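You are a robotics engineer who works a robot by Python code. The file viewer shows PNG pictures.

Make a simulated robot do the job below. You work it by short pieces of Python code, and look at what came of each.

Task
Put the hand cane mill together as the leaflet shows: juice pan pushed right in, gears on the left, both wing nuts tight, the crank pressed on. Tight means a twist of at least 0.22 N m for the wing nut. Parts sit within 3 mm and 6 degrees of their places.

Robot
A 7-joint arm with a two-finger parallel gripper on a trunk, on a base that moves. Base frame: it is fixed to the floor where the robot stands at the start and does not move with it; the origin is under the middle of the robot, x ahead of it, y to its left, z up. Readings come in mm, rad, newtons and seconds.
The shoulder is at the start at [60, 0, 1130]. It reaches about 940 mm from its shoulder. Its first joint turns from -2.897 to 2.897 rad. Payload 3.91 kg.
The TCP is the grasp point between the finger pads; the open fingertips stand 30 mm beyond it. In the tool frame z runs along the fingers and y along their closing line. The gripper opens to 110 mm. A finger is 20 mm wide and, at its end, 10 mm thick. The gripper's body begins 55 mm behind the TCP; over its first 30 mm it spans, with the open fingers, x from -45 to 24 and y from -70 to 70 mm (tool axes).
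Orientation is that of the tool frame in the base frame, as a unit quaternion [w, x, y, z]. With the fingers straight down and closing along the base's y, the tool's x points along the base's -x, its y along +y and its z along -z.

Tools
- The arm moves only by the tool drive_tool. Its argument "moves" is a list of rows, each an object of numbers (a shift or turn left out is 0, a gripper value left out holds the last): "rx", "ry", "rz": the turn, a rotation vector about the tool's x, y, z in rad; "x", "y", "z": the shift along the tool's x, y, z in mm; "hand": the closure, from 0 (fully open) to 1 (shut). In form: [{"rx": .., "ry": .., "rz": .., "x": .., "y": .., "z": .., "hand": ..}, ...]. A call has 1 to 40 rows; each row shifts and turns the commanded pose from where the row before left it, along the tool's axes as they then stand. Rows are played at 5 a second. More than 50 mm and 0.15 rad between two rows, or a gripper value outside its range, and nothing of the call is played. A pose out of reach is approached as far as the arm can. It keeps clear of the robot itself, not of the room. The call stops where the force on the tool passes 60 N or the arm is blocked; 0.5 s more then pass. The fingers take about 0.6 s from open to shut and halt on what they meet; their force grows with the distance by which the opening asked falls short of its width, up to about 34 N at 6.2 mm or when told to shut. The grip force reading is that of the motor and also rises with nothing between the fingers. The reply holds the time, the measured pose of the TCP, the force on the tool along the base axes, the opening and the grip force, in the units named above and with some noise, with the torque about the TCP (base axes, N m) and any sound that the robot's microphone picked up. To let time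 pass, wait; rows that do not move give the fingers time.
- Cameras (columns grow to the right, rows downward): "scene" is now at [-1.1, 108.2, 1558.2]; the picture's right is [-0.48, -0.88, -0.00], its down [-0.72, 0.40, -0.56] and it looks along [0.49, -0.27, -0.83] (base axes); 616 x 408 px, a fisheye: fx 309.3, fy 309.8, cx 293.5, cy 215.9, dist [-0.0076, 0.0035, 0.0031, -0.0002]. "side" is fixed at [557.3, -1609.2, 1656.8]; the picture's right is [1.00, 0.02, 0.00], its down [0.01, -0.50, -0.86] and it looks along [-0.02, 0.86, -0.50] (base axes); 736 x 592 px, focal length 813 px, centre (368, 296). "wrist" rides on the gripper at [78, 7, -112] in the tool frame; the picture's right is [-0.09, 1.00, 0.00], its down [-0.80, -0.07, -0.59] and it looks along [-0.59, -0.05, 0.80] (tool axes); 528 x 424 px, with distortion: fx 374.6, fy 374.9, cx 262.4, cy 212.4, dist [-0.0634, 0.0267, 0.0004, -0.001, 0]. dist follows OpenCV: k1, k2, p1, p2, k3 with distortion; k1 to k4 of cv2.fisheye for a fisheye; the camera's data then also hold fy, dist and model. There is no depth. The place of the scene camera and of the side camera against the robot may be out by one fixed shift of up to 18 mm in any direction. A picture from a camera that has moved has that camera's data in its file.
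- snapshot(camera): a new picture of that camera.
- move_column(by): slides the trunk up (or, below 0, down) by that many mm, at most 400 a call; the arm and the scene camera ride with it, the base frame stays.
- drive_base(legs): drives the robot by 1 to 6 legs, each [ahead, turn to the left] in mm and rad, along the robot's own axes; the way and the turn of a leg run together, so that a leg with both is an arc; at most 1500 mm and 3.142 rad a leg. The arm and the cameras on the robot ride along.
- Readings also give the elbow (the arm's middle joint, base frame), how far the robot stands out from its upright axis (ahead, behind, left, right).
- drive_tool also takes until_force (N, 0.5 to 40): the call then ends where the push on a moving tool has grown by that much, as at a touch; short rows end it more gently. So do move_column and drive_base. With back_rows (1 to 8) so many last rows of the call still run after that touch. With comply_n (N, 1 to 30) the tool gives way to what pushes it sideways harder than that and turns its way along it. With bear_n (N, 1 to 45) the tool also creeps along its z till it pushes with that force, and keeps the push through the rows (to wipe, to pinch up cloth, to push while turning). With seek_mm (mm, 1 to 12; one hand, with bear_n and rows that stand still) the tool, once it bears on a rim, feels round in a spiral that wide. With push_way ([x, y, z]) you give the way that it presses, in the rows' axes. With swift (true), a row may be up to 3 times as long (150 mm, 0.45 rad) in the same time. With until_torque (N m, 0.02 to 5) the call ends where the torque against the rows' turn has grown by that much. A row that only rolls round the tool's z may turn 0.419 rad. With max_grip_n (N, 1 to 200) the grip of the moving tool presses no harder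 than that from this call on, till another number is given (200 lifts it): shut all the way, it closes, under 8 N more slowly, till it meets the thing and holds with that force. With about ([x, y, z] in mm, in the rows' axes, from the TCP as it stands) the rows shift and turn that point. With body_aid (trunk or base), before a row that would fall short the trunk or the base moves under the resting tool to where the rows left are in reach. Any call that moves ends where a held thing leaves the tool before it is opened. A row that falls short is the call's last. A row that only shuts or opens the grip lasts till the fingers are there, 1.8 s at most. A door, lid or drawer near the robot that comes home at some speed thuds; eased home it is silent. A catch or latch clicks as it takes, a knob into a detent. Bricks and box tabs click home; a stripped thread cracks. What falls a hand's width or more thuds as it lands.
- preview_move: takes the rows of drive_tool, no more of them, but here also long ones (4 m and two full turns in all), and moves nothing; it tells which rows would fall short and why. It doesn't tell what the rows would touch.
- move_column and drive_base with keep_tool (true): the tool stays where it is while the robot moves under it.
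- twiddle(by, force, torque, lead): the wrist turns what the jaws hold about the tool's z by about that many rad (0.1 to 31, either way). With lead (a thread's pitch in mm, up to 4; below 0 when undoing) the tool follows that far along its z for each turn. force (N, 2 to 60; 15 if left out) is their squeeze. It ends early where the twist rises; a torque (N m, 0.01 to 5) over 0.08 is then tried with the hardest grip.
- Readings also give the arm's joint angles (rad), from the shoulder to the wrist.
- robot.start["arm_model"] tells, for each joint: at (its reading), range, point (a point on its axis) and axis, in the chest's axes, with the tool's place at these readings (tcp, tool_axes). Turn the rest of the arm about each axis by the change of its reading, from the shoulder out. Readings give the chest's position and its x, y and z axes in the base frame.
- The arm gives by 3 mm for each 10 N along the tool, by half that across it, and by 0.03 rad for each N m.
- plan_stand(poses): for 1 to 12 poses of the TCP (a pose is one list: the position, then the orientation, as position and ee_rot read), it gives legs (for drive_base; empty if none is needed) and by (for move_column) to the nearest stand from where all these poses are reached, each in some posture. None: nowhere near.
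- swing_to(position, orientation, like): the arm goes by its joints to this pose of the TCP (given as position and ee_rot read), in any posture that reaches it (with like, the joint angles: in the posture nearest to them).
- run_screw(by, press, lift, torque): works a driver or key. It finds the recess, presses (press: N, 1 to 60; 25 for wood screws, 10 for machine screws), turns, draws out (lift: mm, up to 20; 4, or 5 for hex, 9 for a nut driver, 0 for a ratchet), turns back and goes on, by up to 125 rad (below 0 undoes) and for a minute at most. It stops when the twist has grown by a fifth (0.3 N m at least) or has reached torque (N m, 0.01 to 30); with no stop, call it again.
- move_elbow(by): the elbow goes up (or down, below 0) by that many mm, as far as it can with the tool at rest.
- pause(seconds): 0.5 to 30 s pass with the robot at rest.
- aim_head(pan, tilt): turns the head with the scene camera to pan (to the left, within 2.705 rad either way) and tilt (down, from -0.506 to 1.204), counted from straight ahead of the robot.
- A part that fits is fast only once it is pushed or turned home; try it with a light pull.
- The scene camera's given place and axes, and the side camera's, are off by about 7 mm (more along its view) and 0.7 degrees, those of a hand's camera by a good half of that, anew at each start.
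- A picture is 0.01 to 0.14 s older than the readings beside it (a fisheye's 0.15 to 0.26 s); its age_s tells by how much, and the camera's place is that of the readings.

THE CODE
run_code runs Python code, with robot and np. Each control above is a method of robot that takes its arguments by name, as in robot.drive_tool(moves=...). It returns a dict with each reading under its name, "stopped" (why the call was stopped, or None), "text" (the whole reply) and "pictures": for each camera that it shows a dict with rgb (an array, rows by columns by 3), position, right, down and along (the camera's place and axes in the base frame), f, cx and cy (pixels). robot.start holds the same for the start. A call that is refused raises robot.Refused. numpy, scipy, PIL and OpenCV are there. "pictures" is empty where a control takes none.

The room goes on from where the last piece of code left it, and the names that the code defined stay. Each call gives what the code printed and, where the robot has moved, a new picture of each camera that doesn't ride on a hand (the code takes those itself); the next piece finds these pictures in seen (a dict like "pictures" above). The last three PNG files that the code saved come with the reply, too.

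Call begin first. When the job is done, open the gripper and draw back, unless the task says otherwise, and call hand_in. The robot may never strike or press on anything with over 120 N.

Request:
begin()

```text
The code runs in /workdir/runs/start0.
time: 0.0
position: [232.6, -339.7, 1149.1]
ee_rot: [0.0, 0.0, 1.0, 0.0]
force: [-0.6, -0.7, 0.6]
wrist_torque: [0.03, 0.0, -0.01]
grip_width: 110.1
gripper_force: 0.0
joint angles: [-0.764, -0.517, -1.532, 2.058, -0.567, 1.169, -0.518]
elbow: [-47.7, -159.2, 1461.8]
trunk travel left (down, up): [-575.0, 35.0]
robot x, y, heading: [-0.9, -0.4, 0.001]
stands out: [286.0, 250.0, 258.0, 410.0]
chest position: [-0.7, 1.2, 1130.7]
chest axes: [[1.0, 0.0, 0.0], [0.0, 1.0, 0.0001], [0.0, -0.0001, 1.0]]
head pan, tilt: [-0.504, 0.97]
at 0 s; pictures: scene, side
```

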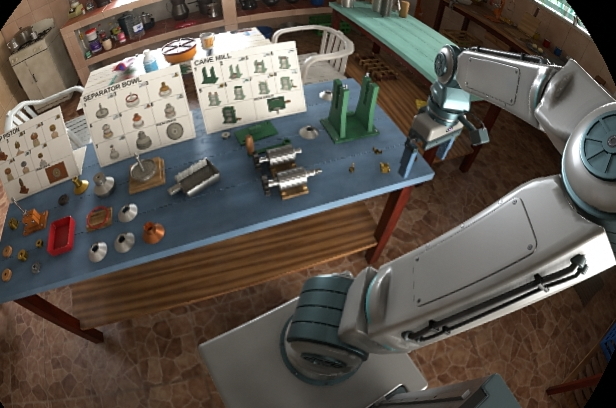

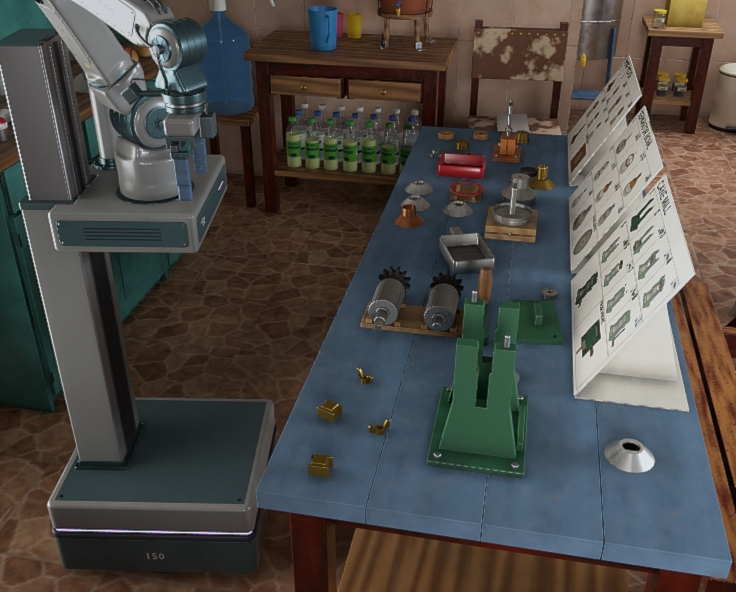

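```python
from PIL import Image
import cv2, json
print({k:(v if k!='pictures' else list(v)) for k,v in robot.start.items()})
def save(img,name,scale=1,crop=None):
    a=img
    if crop: a=a[crop[1]:crop[3],crop[0]:crop[2]]
    a=cv2.resize(a,None,fx=scale,fy=scale,interpolation=cv2.INTER_CUBIC)
    Image.fromarray(a).save(name)
P=robot.start['pictures']
for k,v in P.items(): print(k,{a:b for a,b in v.items() if a!='rgb'})
save(P['scene']['rgb'],'a.png',4,(180,30,440,220))
save(P['side']['rgb'],'b.png',3,(280,160,720,500))
r=robot.snapshot(camera='wrist')
print({a:b for a,b in r['pictures']['wrist'].items() if a!='rgb'})
save(r['pictures']['wrist']['rgb'],'c.png',1.5)
```

```text
{'stopped': None, 'text': 'time: 0.0\nposition: [232.6, -339.7, 1149.1]\nee_rot: [0.0, 0.0, 1.0, 0.0]\nforce: [-0.6, -0.7, 0.6]\nwrist_torque: [0.03, 0.0, -0.01]\ngrip_width: 110.1\ngripper_force: 0.0\njoint angles: [-0.764, -0.517, -1.532, 2.058, -0.567, 1.169, -0.518]\nelbow: [-47.7, -159.2, 1461.8]\ntrunk travel left (down, up): [-575.0, 35.0]\nrobot x, y, heading: [-0.9, -0.4, 0.001]\nstands out: [286.0, 250.0, 258.0, 410.0]\nchest position: [-0.7, 1.2, 1130.7]\nchest axes: [[1.0, 0.0, 0.0], [0.0, 1.0, 0.0001], [0.0, -0.0001, 1.0]]\nhead pan, tilt: [-0.504, 0.97]', 'time': 0.0, 'position': [232.6, -339.7, 1149.1], 'ee_rot': [0.0, 0.0, 1.0, 0.0], 'force': [-0.6, -0.7, 0.6], 'wrist_torque': [0.03, 0.0, -0.01], 'grip_width': 110.1, 'gripper_force': 0.0, 'joint angles': [-0.764, -0.517, -1.532, 2.058, -0.567, 1.169, -0.518], 'elbow': [-47.7, -159.2, 1461.8], 'trunk travel left (down, up)': [-575.0, 35.0], 'robot x, y, heading': [-0.9, -0.4, 0.001], 'stands out': [286.0, 250.0, 258.0, 410.0], 'chest position': [-0.7, 1.2, 1130.7], 'chest axes': [[1.0, 0.0, 0.0], [0.0, 1.0, 0.0001], [0.0, -0.0001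, 1.0]], 'head pan, tilt': [-0.504, 0.97], 'pictures': ['scene', 'wrist', 'side'], 'arm_model': {'at': [-0.76498, -0.51749, -1.53292, 2.05774, -0.56671, 1.17007, -0.51871], 'range': [[-2.86234, 2.86234], [-1.46608, 2.05949], [-2.56563, 2.56563], [0.03491, 2.56563], [-2.86234, 2.86234], [-2.00713, 2.00713], [-3.00197, 3.00197]], 'point': [[60.0, 0.1, -159.9], [60.0, 0.1, 0.1], [19.3, -39.0, 99.1], [-48.5, -156.5, 331.0], [41.8, -231.4, 316.7], [232.1, -340.1, 223.9], [232.1, -340.1, 153.9]], 'axis': [[0.0, -0.0001, -1.0], [-0.6926, 0.7213, 0.0], [-0.3568, -0.3426, 0.8691], [0.6002, 0.6289, 0.4943], [0.7996, -0.4566, -0.39], [0.4958, 0.8684, -0.0001], [0.0, -0.0001, -1.0]], 'slides': [False, False, False, False, False, False, False], 'tcp': [232.1, -340.1, 18.9], 'tool_axes': [[-1.0, 0.0001, 0.0], [0.0001, 1.0, -0.0001], [0.0, -0.0001, -1.0]]}}
scene {'position': array([-1.1000e+00,  1.0820e+02,  1.5582e+03]), 'right': array([-4.837e-01, -8.753e-01, -1.000e-04]), 'down': array([-0.7224,  0.3992, -0.5645]), 'along': array([ 0.4941, -0.273 , -0.8254]), 'f': 309.3, 'cx': 293.5, 'cy': 215.9, 'fy': 309.8, 'dist': array([-0.0076,  0.0035,  0.0031, -0.0002]), 'model': 'fisheye', 'age_s': 0.221}
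wrist {'position': array([ 153.8, -334.4, 1259.4]), 'right': array([8.700e-02, 9.962e-01, 2.000e-04]), 'down': array([ 0.8022, -0.0701,  0.593 ]), 'along': array([ 0.5908, -0.0515, -0.8052]), 'f': 374.6, 'cx': 262.4, 'cy': 212.4, 'fy': 374.9, 'dist': array([-0.0634,  0.0267,  0.0004, -0.001 ,  0.    ]), 'model': 'radial', 'age_s': 0.028}
side {'position': array([  557.3, -1609.2,  1656.8]), 'right': array([0.9997, 0.0246, 0.    ]), 'down': array([ 0.0124, -0.502 , -0.8648]), 'along': array([-0.0213,  0.8645, -0.5022]), 'f': 813.3, 'cx': 368.0, 'cy': 296.0, 'age_s': 0.085}
{'position': array([ 153.8, -334.4, 1259.4]), 'right': array([8.700e-02, 9.962e-01, 2.000e-04]), 'down': array([ 0.8022, -0.0701,  0.593 ]), 'along': array([ 0.5908, -0.0515, -0.8052]), 'f': 374.6, 'cx': 262.4, 'cy': 212.4, 'fy': 374.9, 'dist': array([-0.0634,  0.0267,  0.0004, -0.001 ,  0.    ]), 'model': 'radial', 'age_s': 0.028}
at 0 s; pictures: a.png, b.png, c.png
```

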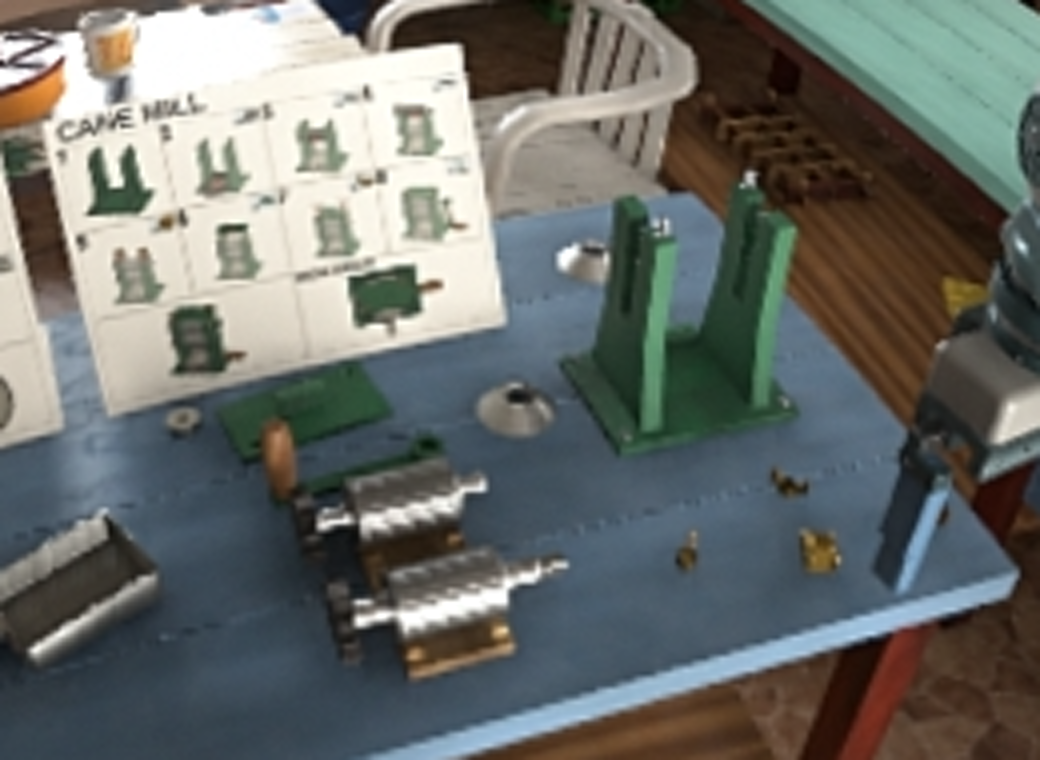

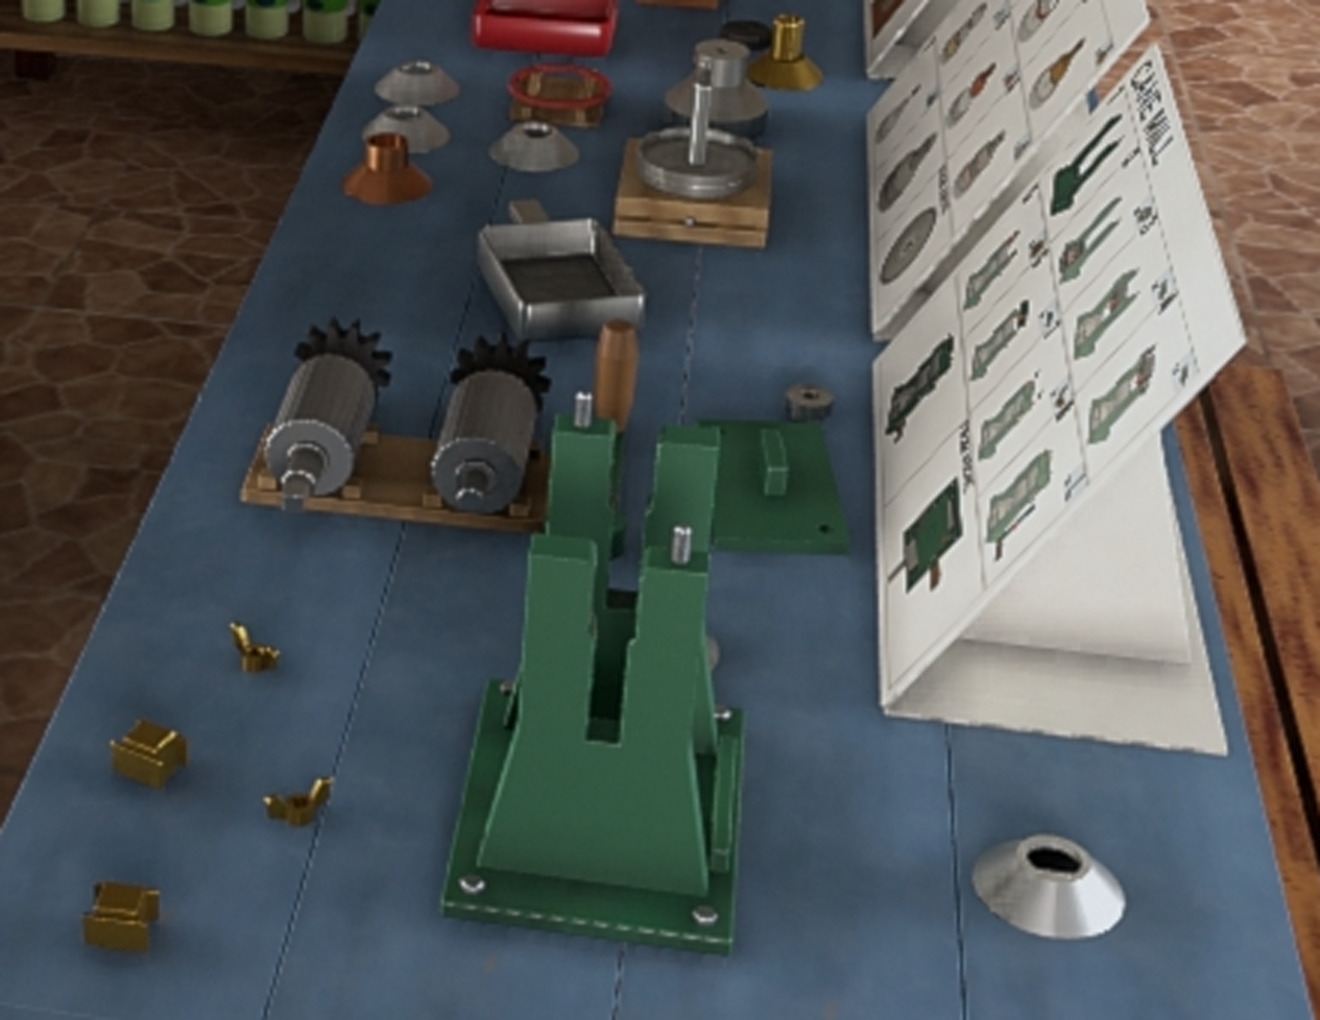

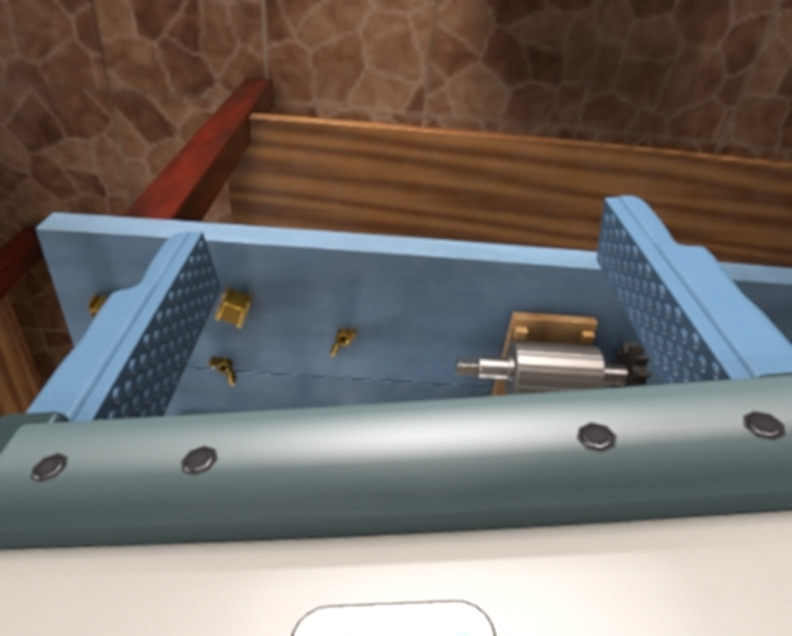

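```python
from scipy.spatial.transform import Rotation as Rot
np.set_printoptions(precision=3,suppress=True,linewidth=160)
def camR(c):
    R=np.stack([c['right'],c['down'],c['along']],1).astype(float)
    u,s,vt=np.linalg.svd(R); return u@vt
def camK(c): return np.array([[c['f'],0,c['cx']],[0,c.get('fy',c['f']),c['cy']],[0,0,1.]])
def undist(c,uv):
    p=np.array(uv,float).reshape(-1,1,2)
    if c.get('model')=='fisheye': n=cv2.fisheye.undistortPoints(p,camK(c),np.array(c['dist'],float))
    elif 'dist' in c: n=cv2.undistortPoints(p,camK(c),np.array(c['dist'],float))
    else: n=cv2.undistortPoints(p,camK(c),None)
    return n.reshape(-1,2)
def ray(c,uv):
    n=undist(c,uv)[0]; d=camR(c)@np.array([n[0],n[1],1]); return np.array(c['position'],float),d/np.linalg.norm(d)
def proj(c,X):
    X=np.array(X,float).reshape(-1,3); Y=(X-c['position'])@camR(c)
    if c.get('model')=='fisheye': p,_=cv2.fisheye.projectPoints(Y.reshape(-1,1,3),np.zeros(3),np.zeros(3),camK(c),np.array(c['dist'],float))
    else: p,_=cv2.projectPoints(Y.reshape(-1,1,3),np.zeros(3),np.zeros(3),camK(c),np.array(c['dist'],float) if 'dist' in c else None)
    return p.reshape(-1,2)
def onz(c,uv,z):
    o,d=ray(c,uv); return o+d*(z-o[2])/d[2]
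def tri(obs):
    A=np.zeros((3,3));b=np.zeros(3)
    for c,uv in obs:
        o,d=ray(c,uv);M=np.eye(3)-np.outer(d,d);A+=M;b+=M@o
    X=np.linalg.solve(A,b)
    return X,[round(float(np.linalg.norm(proj(c,X)[0]-uv)),1) for c,uv in obs]
sc,sd,wr=P['scene'],P['side'],P['wrist']
A=lambda u,v:(180+u/4,30+v/4)
B=lambda u,v:(280+u/3,160+v/3)
print('table corner',tri([(sc,A(1015,570)),(sd,(258,491)),(wr,(52/1.5,214/1.5))]))
print('nut1',tri([(sc,A(686,555)),(sd,B(258,658)),(wr,(345/1.5,337/1.5))]))
print('stud L',tri([(sc,A(660,222)),(sd,B(583,395))]))
print('stud R',tri([(sc,A(750,175)),(sd,B(682,530))]))
print('leaf BR',tri([(sc,A(505,325)),(sd,B(883,708))]))
print('leaf TR',tri([(sc,A(462,44)),(sd,B(1245,340))]))
print('leaf TL',tri([(sc,A(45,118)),(sd,B(1157,45))]))
print('leaf BL',tri([(sc,A(108,413)),(sd,B(875,355))]))
print('base FR',tri([(sc,A(798,410)),(sd,B(445,905))]))
```

```text
table corner (array([ 368.834, -687.811,  777.252]), [4.1, 2.0, 9.0])
nut1 (array([ 525.945, -416.036,  789.17 ]), [2.2, 0.9, 4.0])
stud L (array([ 700.95 , -477.14 , 1011.311]), [0.6, 1.3])
stud R (array([ 737.858, -606.547, 1010.441]), [0.6, 1.6])
leaf BR (array([ 894.048, -447.956,  784.815]), [0.4, 1.0])
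leaf TR (array([1041.698, -476.591, 1046.332]), [0.3, 0.7])
leaf TL (array([1114.622,  -67.545, 1049.64 ]), [0.0, 0.1])
leaf BL (array([964.346, -37.556, 793.753]), [0.4, 0.7])
base FR (array([ 633.186, -631.128,  792.637]), [1.5, 3.8])
at 0 s; pictures: none, as the robot has not moved
```

```python
for uv in [(2,301),(150,262),A(400,750),A(700,665),A(1015,570)]: print(onz(sc,uv,780))
for uv in [(258,491),(340,302),(421,127),(730,562)]: print(onz(sd,uv,780))
print('pan',onz(sc,A(80,590),800),'rollers',onz(sc,A(450,595),820),onz(sc,A(405,505),820),'cap',onz(sc,A(305,415),790),'crank',onz(sc,A(425,445),790))
print('blocks',onz(sd,B(150,755),790),onz(sd,B(120,915),790),'nuts',onz(sd,B(258,658),785),onz(sd,B(298,808),785))
```

```text
[649.09  954.906 780.   ]
[526.367 306.918 780.   ]
[ 479.463 -110.418  780.   ]
[ 435.813 -360.607  780.   ]
[ 384.011 -695.612  780.   ]
[ 367.571 -693.721  780.   ]
[ 461.417 -126.534  780.   ]
[ 669.562 1029.378  780.   ]
[1035.048 -814.743  780.   ]
pan [743.088  58.127 800.   ] rollers [ 566.898 -201.999  820.   ] [ 674.392 -217.691  820.   ] cap [ 858.882 -204.773  790.   ] crank [ 763.452 -283.653  790.   ]
blocks [ 465.462 -511.122  790.   ] [ 458.506 -644.679  790.   ] nuts [ 524.131 -409.456  785.   ] [ 550.088 -549.745  785.   ]
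at 0 s; pictures: none, as the robot has not moved
```

```python
TH=-0.1735
eU=np.array([np.cos(TH),np.sin(TH),0]);eV=np.array([-np.sin(TH),np.cos(TH),0]);eZ=np.array([0,0,1.])
RT=np.stack([eU,eV,eZ],1)
toT=lambda p:np.array(p,float)@RT
toB=lambda p:np.array(p,float)@RT.T
for uv in [(55,410),(5,405),(150,305),(62,570),(260,572)]: print(uv,toT(onz(sd,uv,0)))
save(sd['rgb'],'a.png',2,(0,0,400,592))
```

```text
(55, 410) [-591.632  379.791    0.   ]
(5, 405) [-767.032  371.538    0.   ]
(150, 305) [-571.618 1067.694    0.   ]
(62, 570) [-229.318 -219.529    0.   ]
(260, 572) [ 271.044 -125.652    0.   ]
at 0 s; pictures: a.png
```

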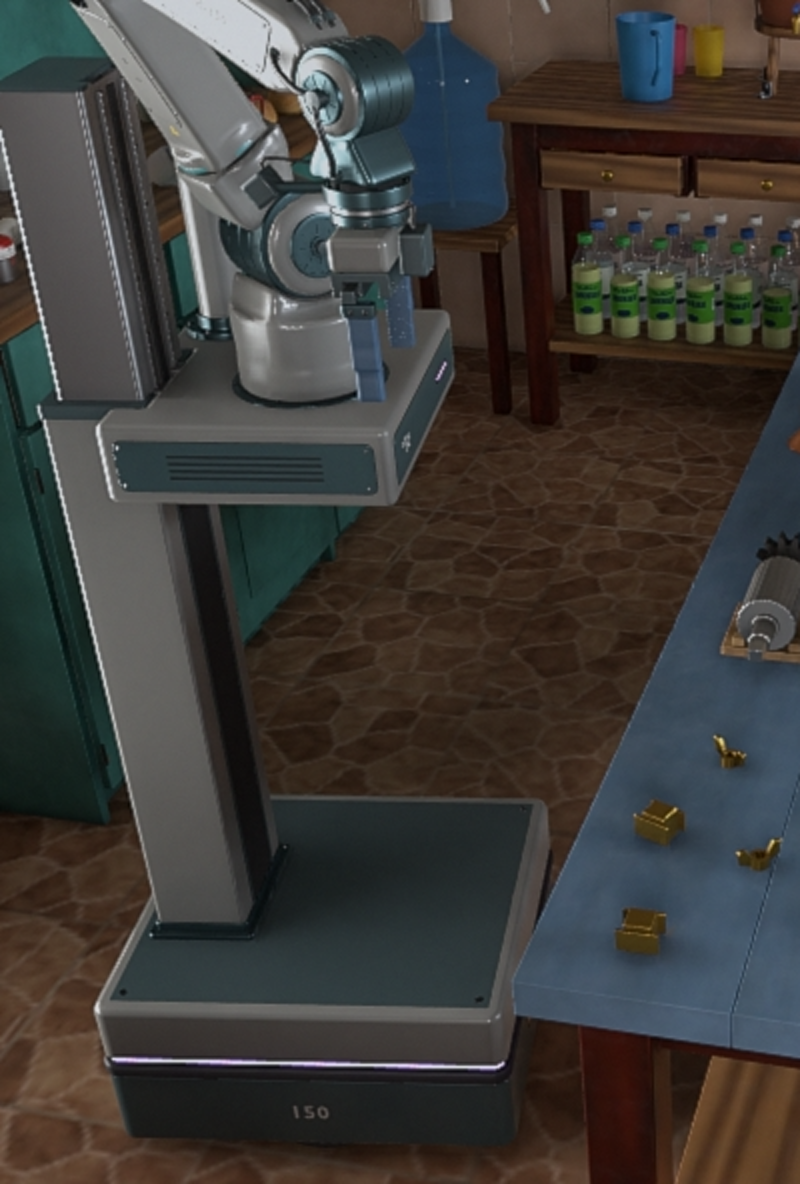

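```python
r=robot.aim_head(pan=-1.8,tilt=1.0)
print(r['text'])
```

```text
time: 1.9
position: [232.6, -339.7, 1149.1]
ee_rot: [0.0, 0.0, 1.0, 0.0]
force: [0.2, 0.1, -0.2]
wrist_torque: [0.0, 0.0, 0.01]
grip_width: 110.1
gripper_force: 0.1
joint angles: [-0.764, -0.517, -1.532, 2.058, -0.567, 1.169, -0.518]
elbow: [-47.7, -159.2, 1461.8]
trunk travel left (down, up): [-575.0, 35.0]
robot x, y, heading: [-0.9, -0.4, 0.001]
stands out: [286.0, 250.0, 258.0, 410.0]
chest position: [-0.7, 1.2, 1130.7]
chest axes: [[1.0, 0.0, 0.0], [0.0, 1.0, 0.0001], [0.0, -0.0001, 1.0]]
head pan, tilt: [-1.798, 0.998]
at 2 s; pictures: scene, side
```

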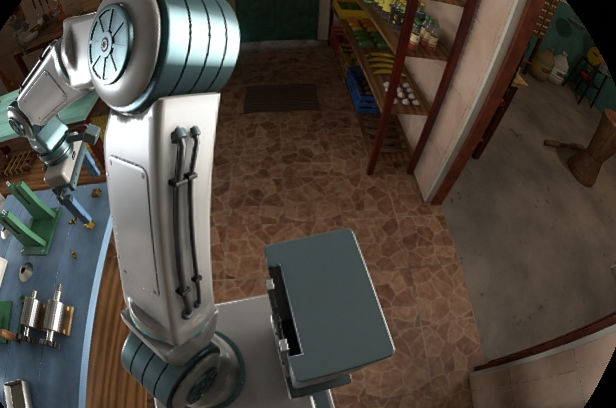

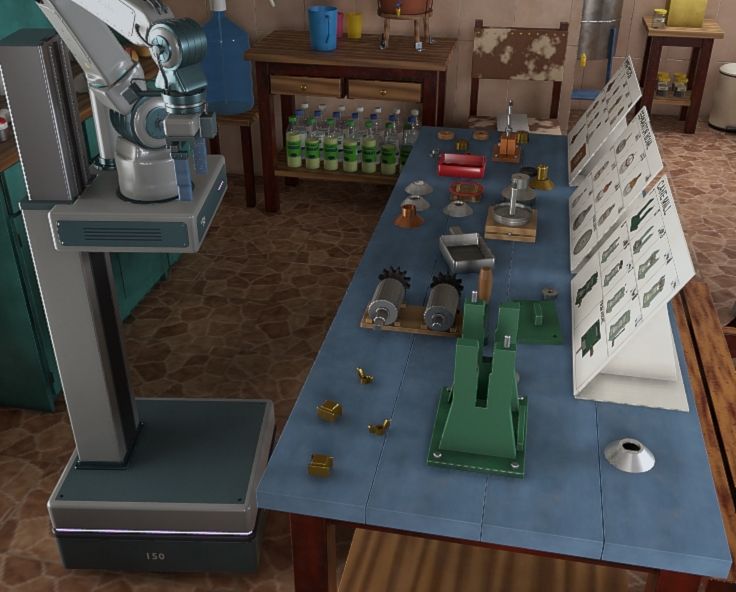

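```python
r=robot.drive_base(legs=[[0,-1.594],[334,0],[0,1.594+TH],[80,0]])
print(r['text'])
r=robot.aim_head(pan=-0.1,tilt=0.85)
```

```text
time: 12.5
position: [253.2, -718.9, 1148.1]
ee_rot: [0.0, 0.08, 0.997, -0.001]
force: [-0.5, -0.5, 0.4]
wrist_torque: [0.0, 0.0, -0.02]
grip_width: 110.1
gripper_force: 0.1
joint angles: [-0.766, -0.517, -1.534, 2.058, -0.567, 1.171, -0.52]
elbow: [3.3, -492.0, 1460.7]
trunk travel left (down, up): [-575.0, 35.0]
robot x, y, heading: [76.6, -345.6, -0.157]
stands out: [285.0, 251.0, 258.0, 410.0]
chest position: [76.4, -345.8, 1129.6]
chest axes: [[0.9874, -0.1579, 0.0004], [0.1579, 0.9874, 0.0001], [-0.0004, 0.0, 1.0]]
head pan, tilt: [-1.798, 0.998]
at 15 s; pictures: scene, side
```

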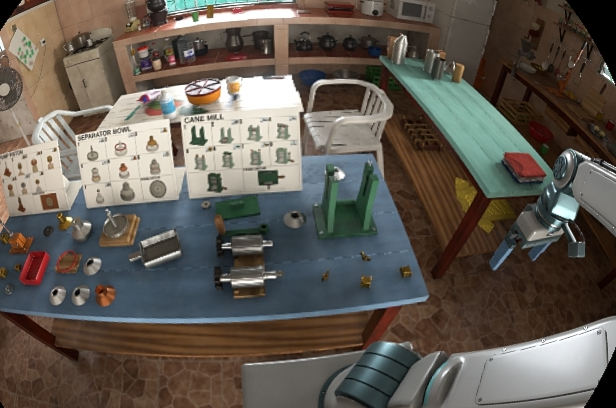

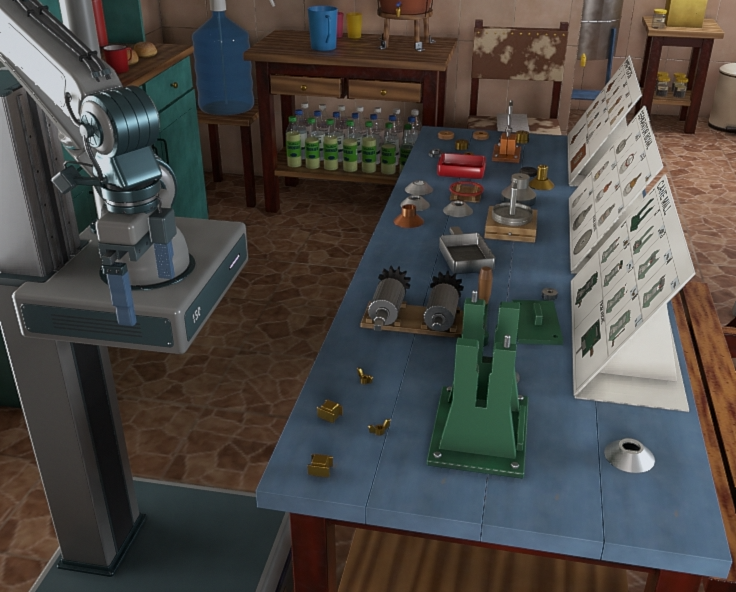

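```python
S={'r':r}
def q2R(q): return Rot.from_quat([q[1],q[2],q[3],q[0]]).as_matrix()
def R2q(R):
    x,y,z,w=Rot.from_matrix(R).as_quat(); return [float(w),float(x),float(y),float(z)]
def pose(r=None):
    r=r or S['r']; return toT(r['position']),RT.T@q2R(r['ee_rot'])
RD=np.array([[-1,0,0],[0,1,0],[0,0,-1.]])
def rz(a): return Rot.from_rotvec([0,0,np.radians(a)]).as_matrix()
def ry(a): return Rot.from_rotvec([0,np.radians(a),0]).as_matrix()
def rx(a): return Rot.from_rotvec([np.radians(a),0,0]).as_matrix()
def show(r=None,tag=''):
    r=r or S['r'];p,R=pose(r)
    extra=[l for l in r['text'].split('\n') if l.split(':')[0] not in ('time','position','ee_rot','force','wrist_torque','grip_width','gripper_force','joint angles','elbow','trunk travel left (down, up)','robot x, y, heading','stands out','chest position','chest axes','head pan, tilt')]
    print(tag,'p',p.round(1),'rv',np.degrees(Rot.from_matrix(R@RD.T).as_rotvec()).round(1),'F',toT(r['force']).round(1),'T',toT(r['wrist_torque']).round(2),'w',r['grip_width'],'gf',r['gripper_force'],'stop',r['stopped'],extra if extra else '')
def rows_to(p0,R0,p1,R1,step=40,astep=0.12,hand=None):
    dv=Rot.from_matrix(R0.T@R1).as_rotvec();d=np.array(p1,float)-p0
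    n=max(1,int(np.ceil(np.linalg.norm(d)/step)),int(np.ceil(np.linalg.norm(dv)/astep)))
    rows=[];R=R0.copy()
    for i in range(n):
        s=R.T@(d/n);row=dict(x=float(s[0]),y=float(s[1]),z=float(s[2]),rx=float(dv[0]/n),ry=float(dv[1]/n),rz=float(dv[2]/n))
        if hand is not None: row['hand']=hand
        rows.append(row);R=R@Rot.from_rotvec(dv/n).as_matrix()
    return rows
def drive(rows,**k):
    S['r']=robot.drive_tool(moves=rows,**k); return S['r']
def go(p,R=None,step=40,astep=0.12,hand=None,quiet=False,fix=0,**k):
    p0,R0=pose()
    if R is None: R=S.get('R',R0)
    S['R']=R
    rows=rows_to(p0,R0,p,R,step,astep,hand)
    while rows:
        r=drive(rows[:40],**k);rows=rows[40:]
        if r['stopped']: break
    for i in range(fix):
        if S['r']['stopped']: break
        p0,R0=pose()
        if np.linalg.norm(p0-p)<0.3 and np.linalg.norm(Rot.from_matrix(R0.T@R).as_rotvec())<0.004: break
        if np.linalg.norm(p0-p)>10: break
        drive(rows_to(p0,R0,p,R,step,astep))
    if not quiet: show()
    return S['r']
def prev(p,R):
    p0,R0=pose(); r=robot.preview_move(moves=rows_to(p0,R0,p,R,1e4,10)); print(r['text'])
def swing(p,R,like=None):
    k={} if like is None else {'like':like}
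    S['r']=robot.swing_to(position=[float(a) for a in toB(p)],orientation=R2q(RT@R),**k);S['R']=R;show();print(S['r']['joint angles'])
def camT(c):
    c=dict(c)
    for k in ('position','right','down','along'): c[k]=toT(c[k])
    return c
IM={}
def snap(name,cam='wrist'):
    r=robot.snapshot(camera=cam);c=camT(r['pictures'][cam]);c['tool']=pose();IM[name]=c;return c
# wrist camera in tool frame
w0=robot.start['pictures']['wrist'];R0=q2R(robot.start['ee_rot'])
CP=R0.T@(w0['position']-np.array(robot.start['position']));CR=R0.T@camR(w0)
print(CP,CR)
S['r']=r
def look(campos,tilt,yaw=0):
    R=rz(yaw)@ry(-tilt)@RD
    return np.array(campos,float)-R@CP,R
p,R=look((760,-80,1080),40)
print(p,R)
print(robot.preview_move(moves=rows_to(*pose(),p,R,1e4,10))['text'])
```

```text
[  78.8    5.3 -110.3] [[-0.087 -0.802 -0.591]
 [ 0.996 -0.07  -0.051]
 [-0.    -0.593  0.805]]
[ 891.264  -85.3   1046.157] [[-0.766  0.     0.643]
 [ 0.     1.     0.   ]
 [-0.643  0.    -0.766]]
every row is in reach
at 15 s; pictures: scene, side
```

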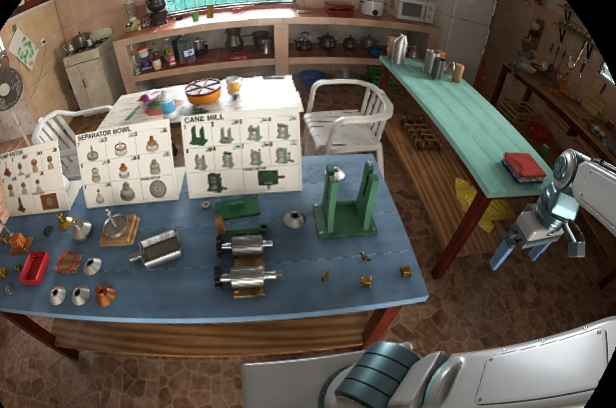

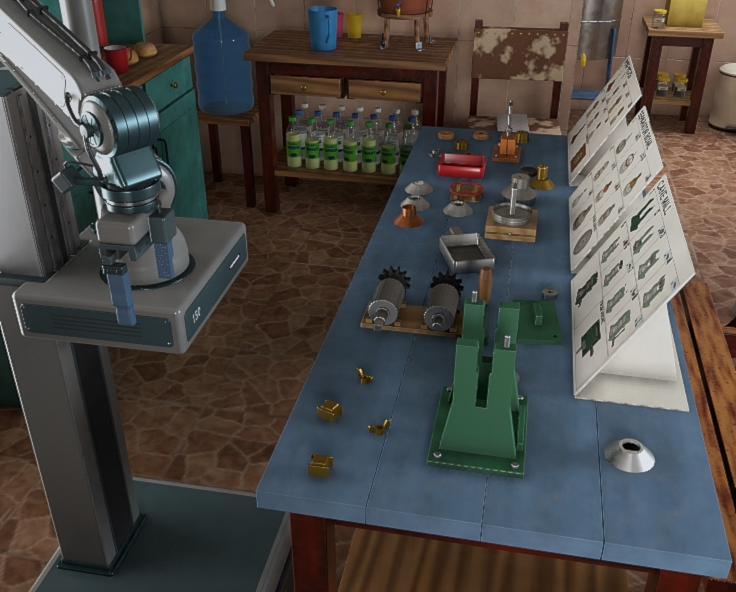

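```python
go((650,-300,1150),RD)
go(p,R)
c=snap('leaf0');save(c['rgb'][::-1,::-1].copy(),'a.png',2.5,(0,150,528,424))
print(S['r']['joint angles'],S['r']['elbow'])
```

```text
p [ 646.6 -299.2 1153. ] rv [0.1 0.  0.1] F [ 0.8  1.  -0.8] T [ 0.03 -0.04 -0.01] w 110.1 gf 0.0 stop None ["joints allow a turn about the tool's z of: [2.793, -4.014]"]
 p [ 888.   -91.5 1046. ] rv [ -0.  -39.    0.3] F [ 0.4 -0.4  0. ] T [-0.01  0.02  0.  ] w 110.1 gf 0.0 stop None ['out of reach, approached as far as the arm can: row 9 (row 9: joint 1 at its end (1 is at the shoulder); short by 10.0 mm and 0.017 rad)', "joints allow a turn about the tool's z of: [1.745, -4.189]"]
[-2.861, -1.408, -1.576, 1.374, -2.033, 1.311, 1.183] [495.3, -479.1, 1188.4]
at 20 s; pictures: scene, side, a.png
```

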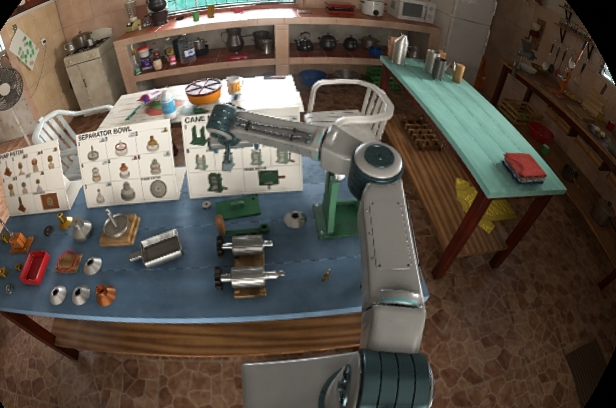

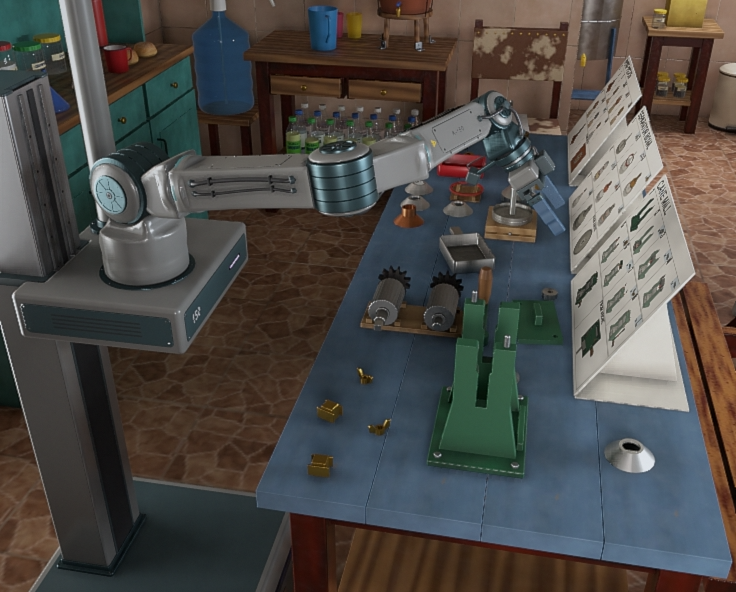

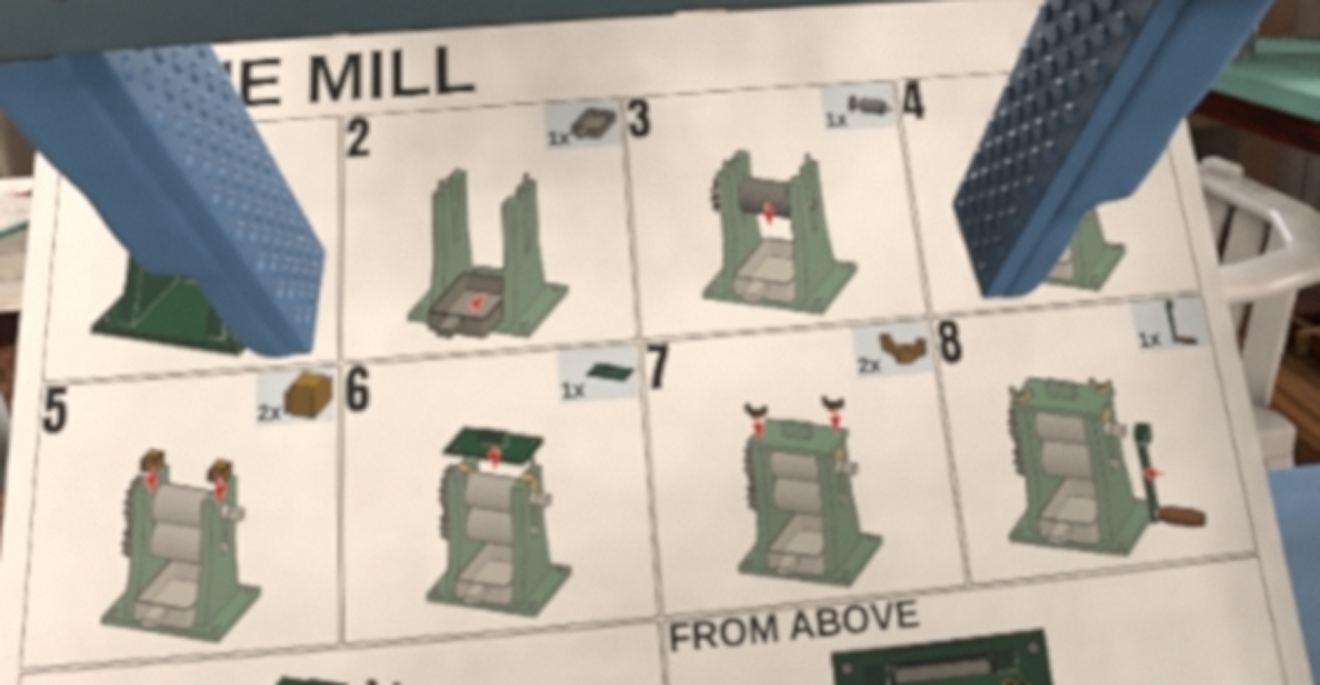

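```python
AM=robot.start['arm_model']
def fk(q):
    Rm=np.eye(3);t=np.zeros(3);pts=[]
    for i in range(7):
        a=np.array(AM['axis'][i]);a=a/np.linalg.norm(a);c=np.array(AM['point'][i])
        pts.append(Rm@c+t)
        Ri=Rot.from_rotvec(a*(q[i]-AM['at'][i])).as_matrix()
        t=Rm@(c-Ri@c)+t;Rm=Rm@Ri
    return Rm@np.array(AM['tcp'])+t,Rm@np.array(AM['tool_axes']).T,np.array(pts)
def chest():
    r=S['r'];h=r['robot x, y, heading'][2]
    return toT(r['chest position']),RT.T@rz(np.degrees(h))
def fkT(q,ch=None):
    c,Rc=ch or chest();p,R,pts=fk(q);return Rc@p+c,Rc@R,pts@Rc.T+c
from scipy.optimize import least_squares
LO,HI=np.array(AM['range']).T
def ik(p,R,q0,ch=None,w=0.3):
    q0=np.clip(q0,LO+1e-3,HI-1e-3)
    def f(q):
        a,b,_=fkT(q,ch);return np.r_[a-p,300*Rot.from_matrix(b@R.T).as_rotvec(),w*(q-q0)]
    s=least_squares(f,q0,bounds=(LO,HI));return s.x,np.linalg.norm(s.fun[:6])
print(fkT(S['r']['joint angles'])[0],pose()[0])
print(fk([0,0,0,0,0,0,0]))
go((700,-250,1250),RD)
print(S['r']['joint angles'])
q,e=ik(np.array([700,-250,1250.]),RD,[0,0.3,0,1.3,0,1.5,0]);print(q,e)
```

```text
[ 887.15   -90.525 1046.001] [ 888.023  -91.473 1046.   ]
(array([ 59.855,   0.191, 935.02 ]), array([[ 1., -0., -0.],
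       [ 0.,  1.,  0.],
       [ 0., -0.,  1.]]), array([[  60.   ,    0.1  , -159.9  ],
       [  59.989,    0.104,    0.1  ],
       [  59.908,    0.094,  114.057],
       [  97.73 ,    0.152,  380.047],
       [  59.923,    0.175,  492.025],
       [  59.87 ,    0.155,  730.02 ],
       [  59.867,    0.167,  800.02 ]]))
 p [ 699.3 -250.5 1248.8] rv [ 0.3  0.  -0.2] F [ 0.  -0.2  0.9] T [-0.03 -0.02 -0.01] w 110.1 gf 0.0 stop None ["joints allow a turn about the tool's z of: [2.618, -4.014]"]
[-2.447, -0.925, -1.431, 1.415, -0.935, 1.77, 0.855]
[-0.107  0.322  0.035  1.418 -0.011  1.401  0.159] 0.00012314200210650623
at 22 s; pictures: scene, side
```

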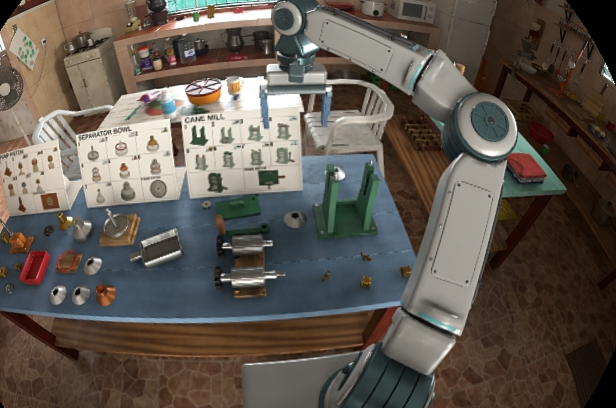

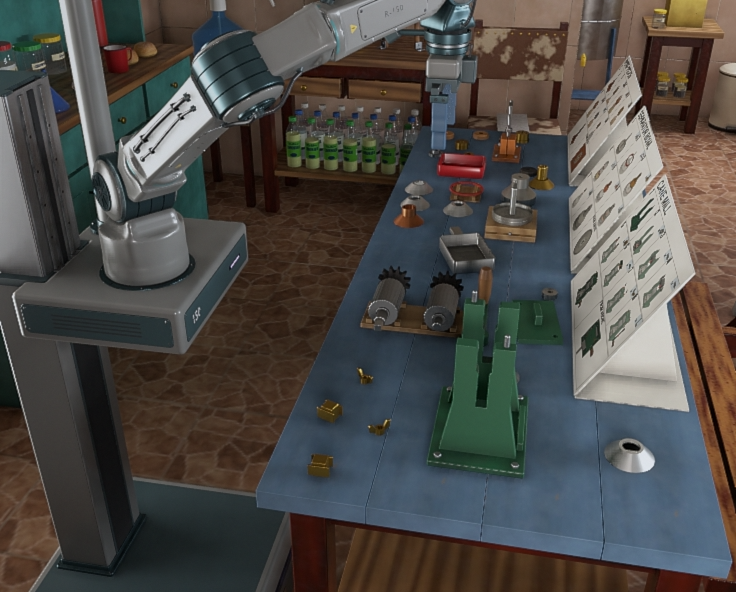

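```python
try:
    swing((700,-250,1250),RD,like=[float(a) for a in q])
except robot.Refused as e: print('refused',e)
```

```text
p [ 700.  -248.5 1249.8] rv [-0.1 -0.2  0.1] F [0. 0. 1.] T [ 0.02 -0.01  0.01] w 110.1 gf 0.1 stop None 
[-0.143, 0.326, -0.007, 1.419, 0.002, 1.393, 0.152]
at 28 s; pictures: scene, side
```

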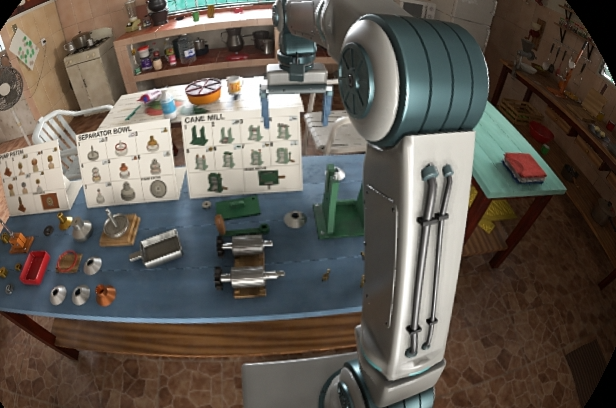

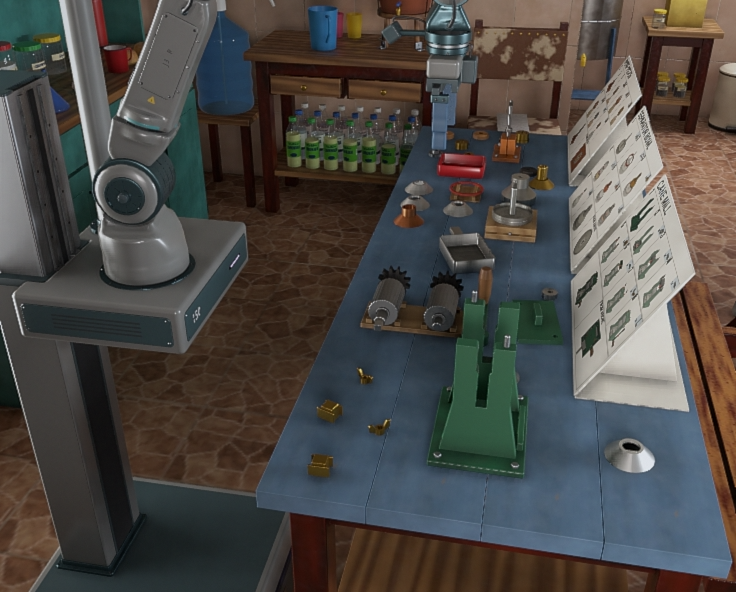

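```python
def flip(c): return c['rgb'][::-1,::-1].copy()
ims=[]
for i,(cp,t) in enumerate([((885,-185,1085),40),((885,20,1085),40),((850,20,1005),32),((850,-170,1005),32)]):
    p,R=look(cp,t);go(p,R);robot.pause(seconds=0.5);c=snap('leaf%d'%(i+1));ims.append(flip(c)[160:])
save(np.vstack(ims[:2]),'a.png',2.3);save(np.vstack(ims[2:]),'b.png',2.3)
print(S['r']['joint angles'])
```

```text
p [1015.3 -192.6 1049.7] rv [  0.2 -39.7   0.2] F [ 0.2 -0.5 -0.2] T [-0.01 -0.01 -0.01] w 110.1 gf 0.1 stop None ["joints allow a turn about the tool's z of: [3.142, -3.665]"]
 p [1016.9  -85.8 1050.8] rv [ -0.3 -40.2  -0.3] F [-0.7 -0.6 -0.2] T [-0.02  0.01 -0.02] w 110.1 gf 0.1 stop None ['out of reach, approached as far as the arm can: row 4 (row 4: the arm is stretched; short by 31.0 mm and 0.0 rad)', "joints allow a turn about the tool's z of: [2.618, -3.491]"]
 p [1009.3  -67.9 1034.2] rv [  0.2 -38.4   0.1] F [0.2 0.1 0. ] T [-0.02 -0.01  0.01] w 110.1 gf 0.0 stop None ['out of reach, approached as far as the arm can: row 1 (row 1: the arm is stretched; short by 11.0 mm and 0.017 rad)', "joints allow a turn about the tool's z of: [2.443, -3.491]"]
 p [ 971.7 -175.4  951.3] rv [  0.1 -32.2  -0.2] F [-0.3  0.2  0. ] T [0.01 0.   0.02] w 110.1 gf 0.1 stop None ["joints allow a turn about the tool's z of: [3.142, -3.84]"]
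[-0.227, 1.127, -0.04, 0.948, -0.18, 0.524, 0.37]
at 37 s; pictures: scene, side, a.png, b.png
```

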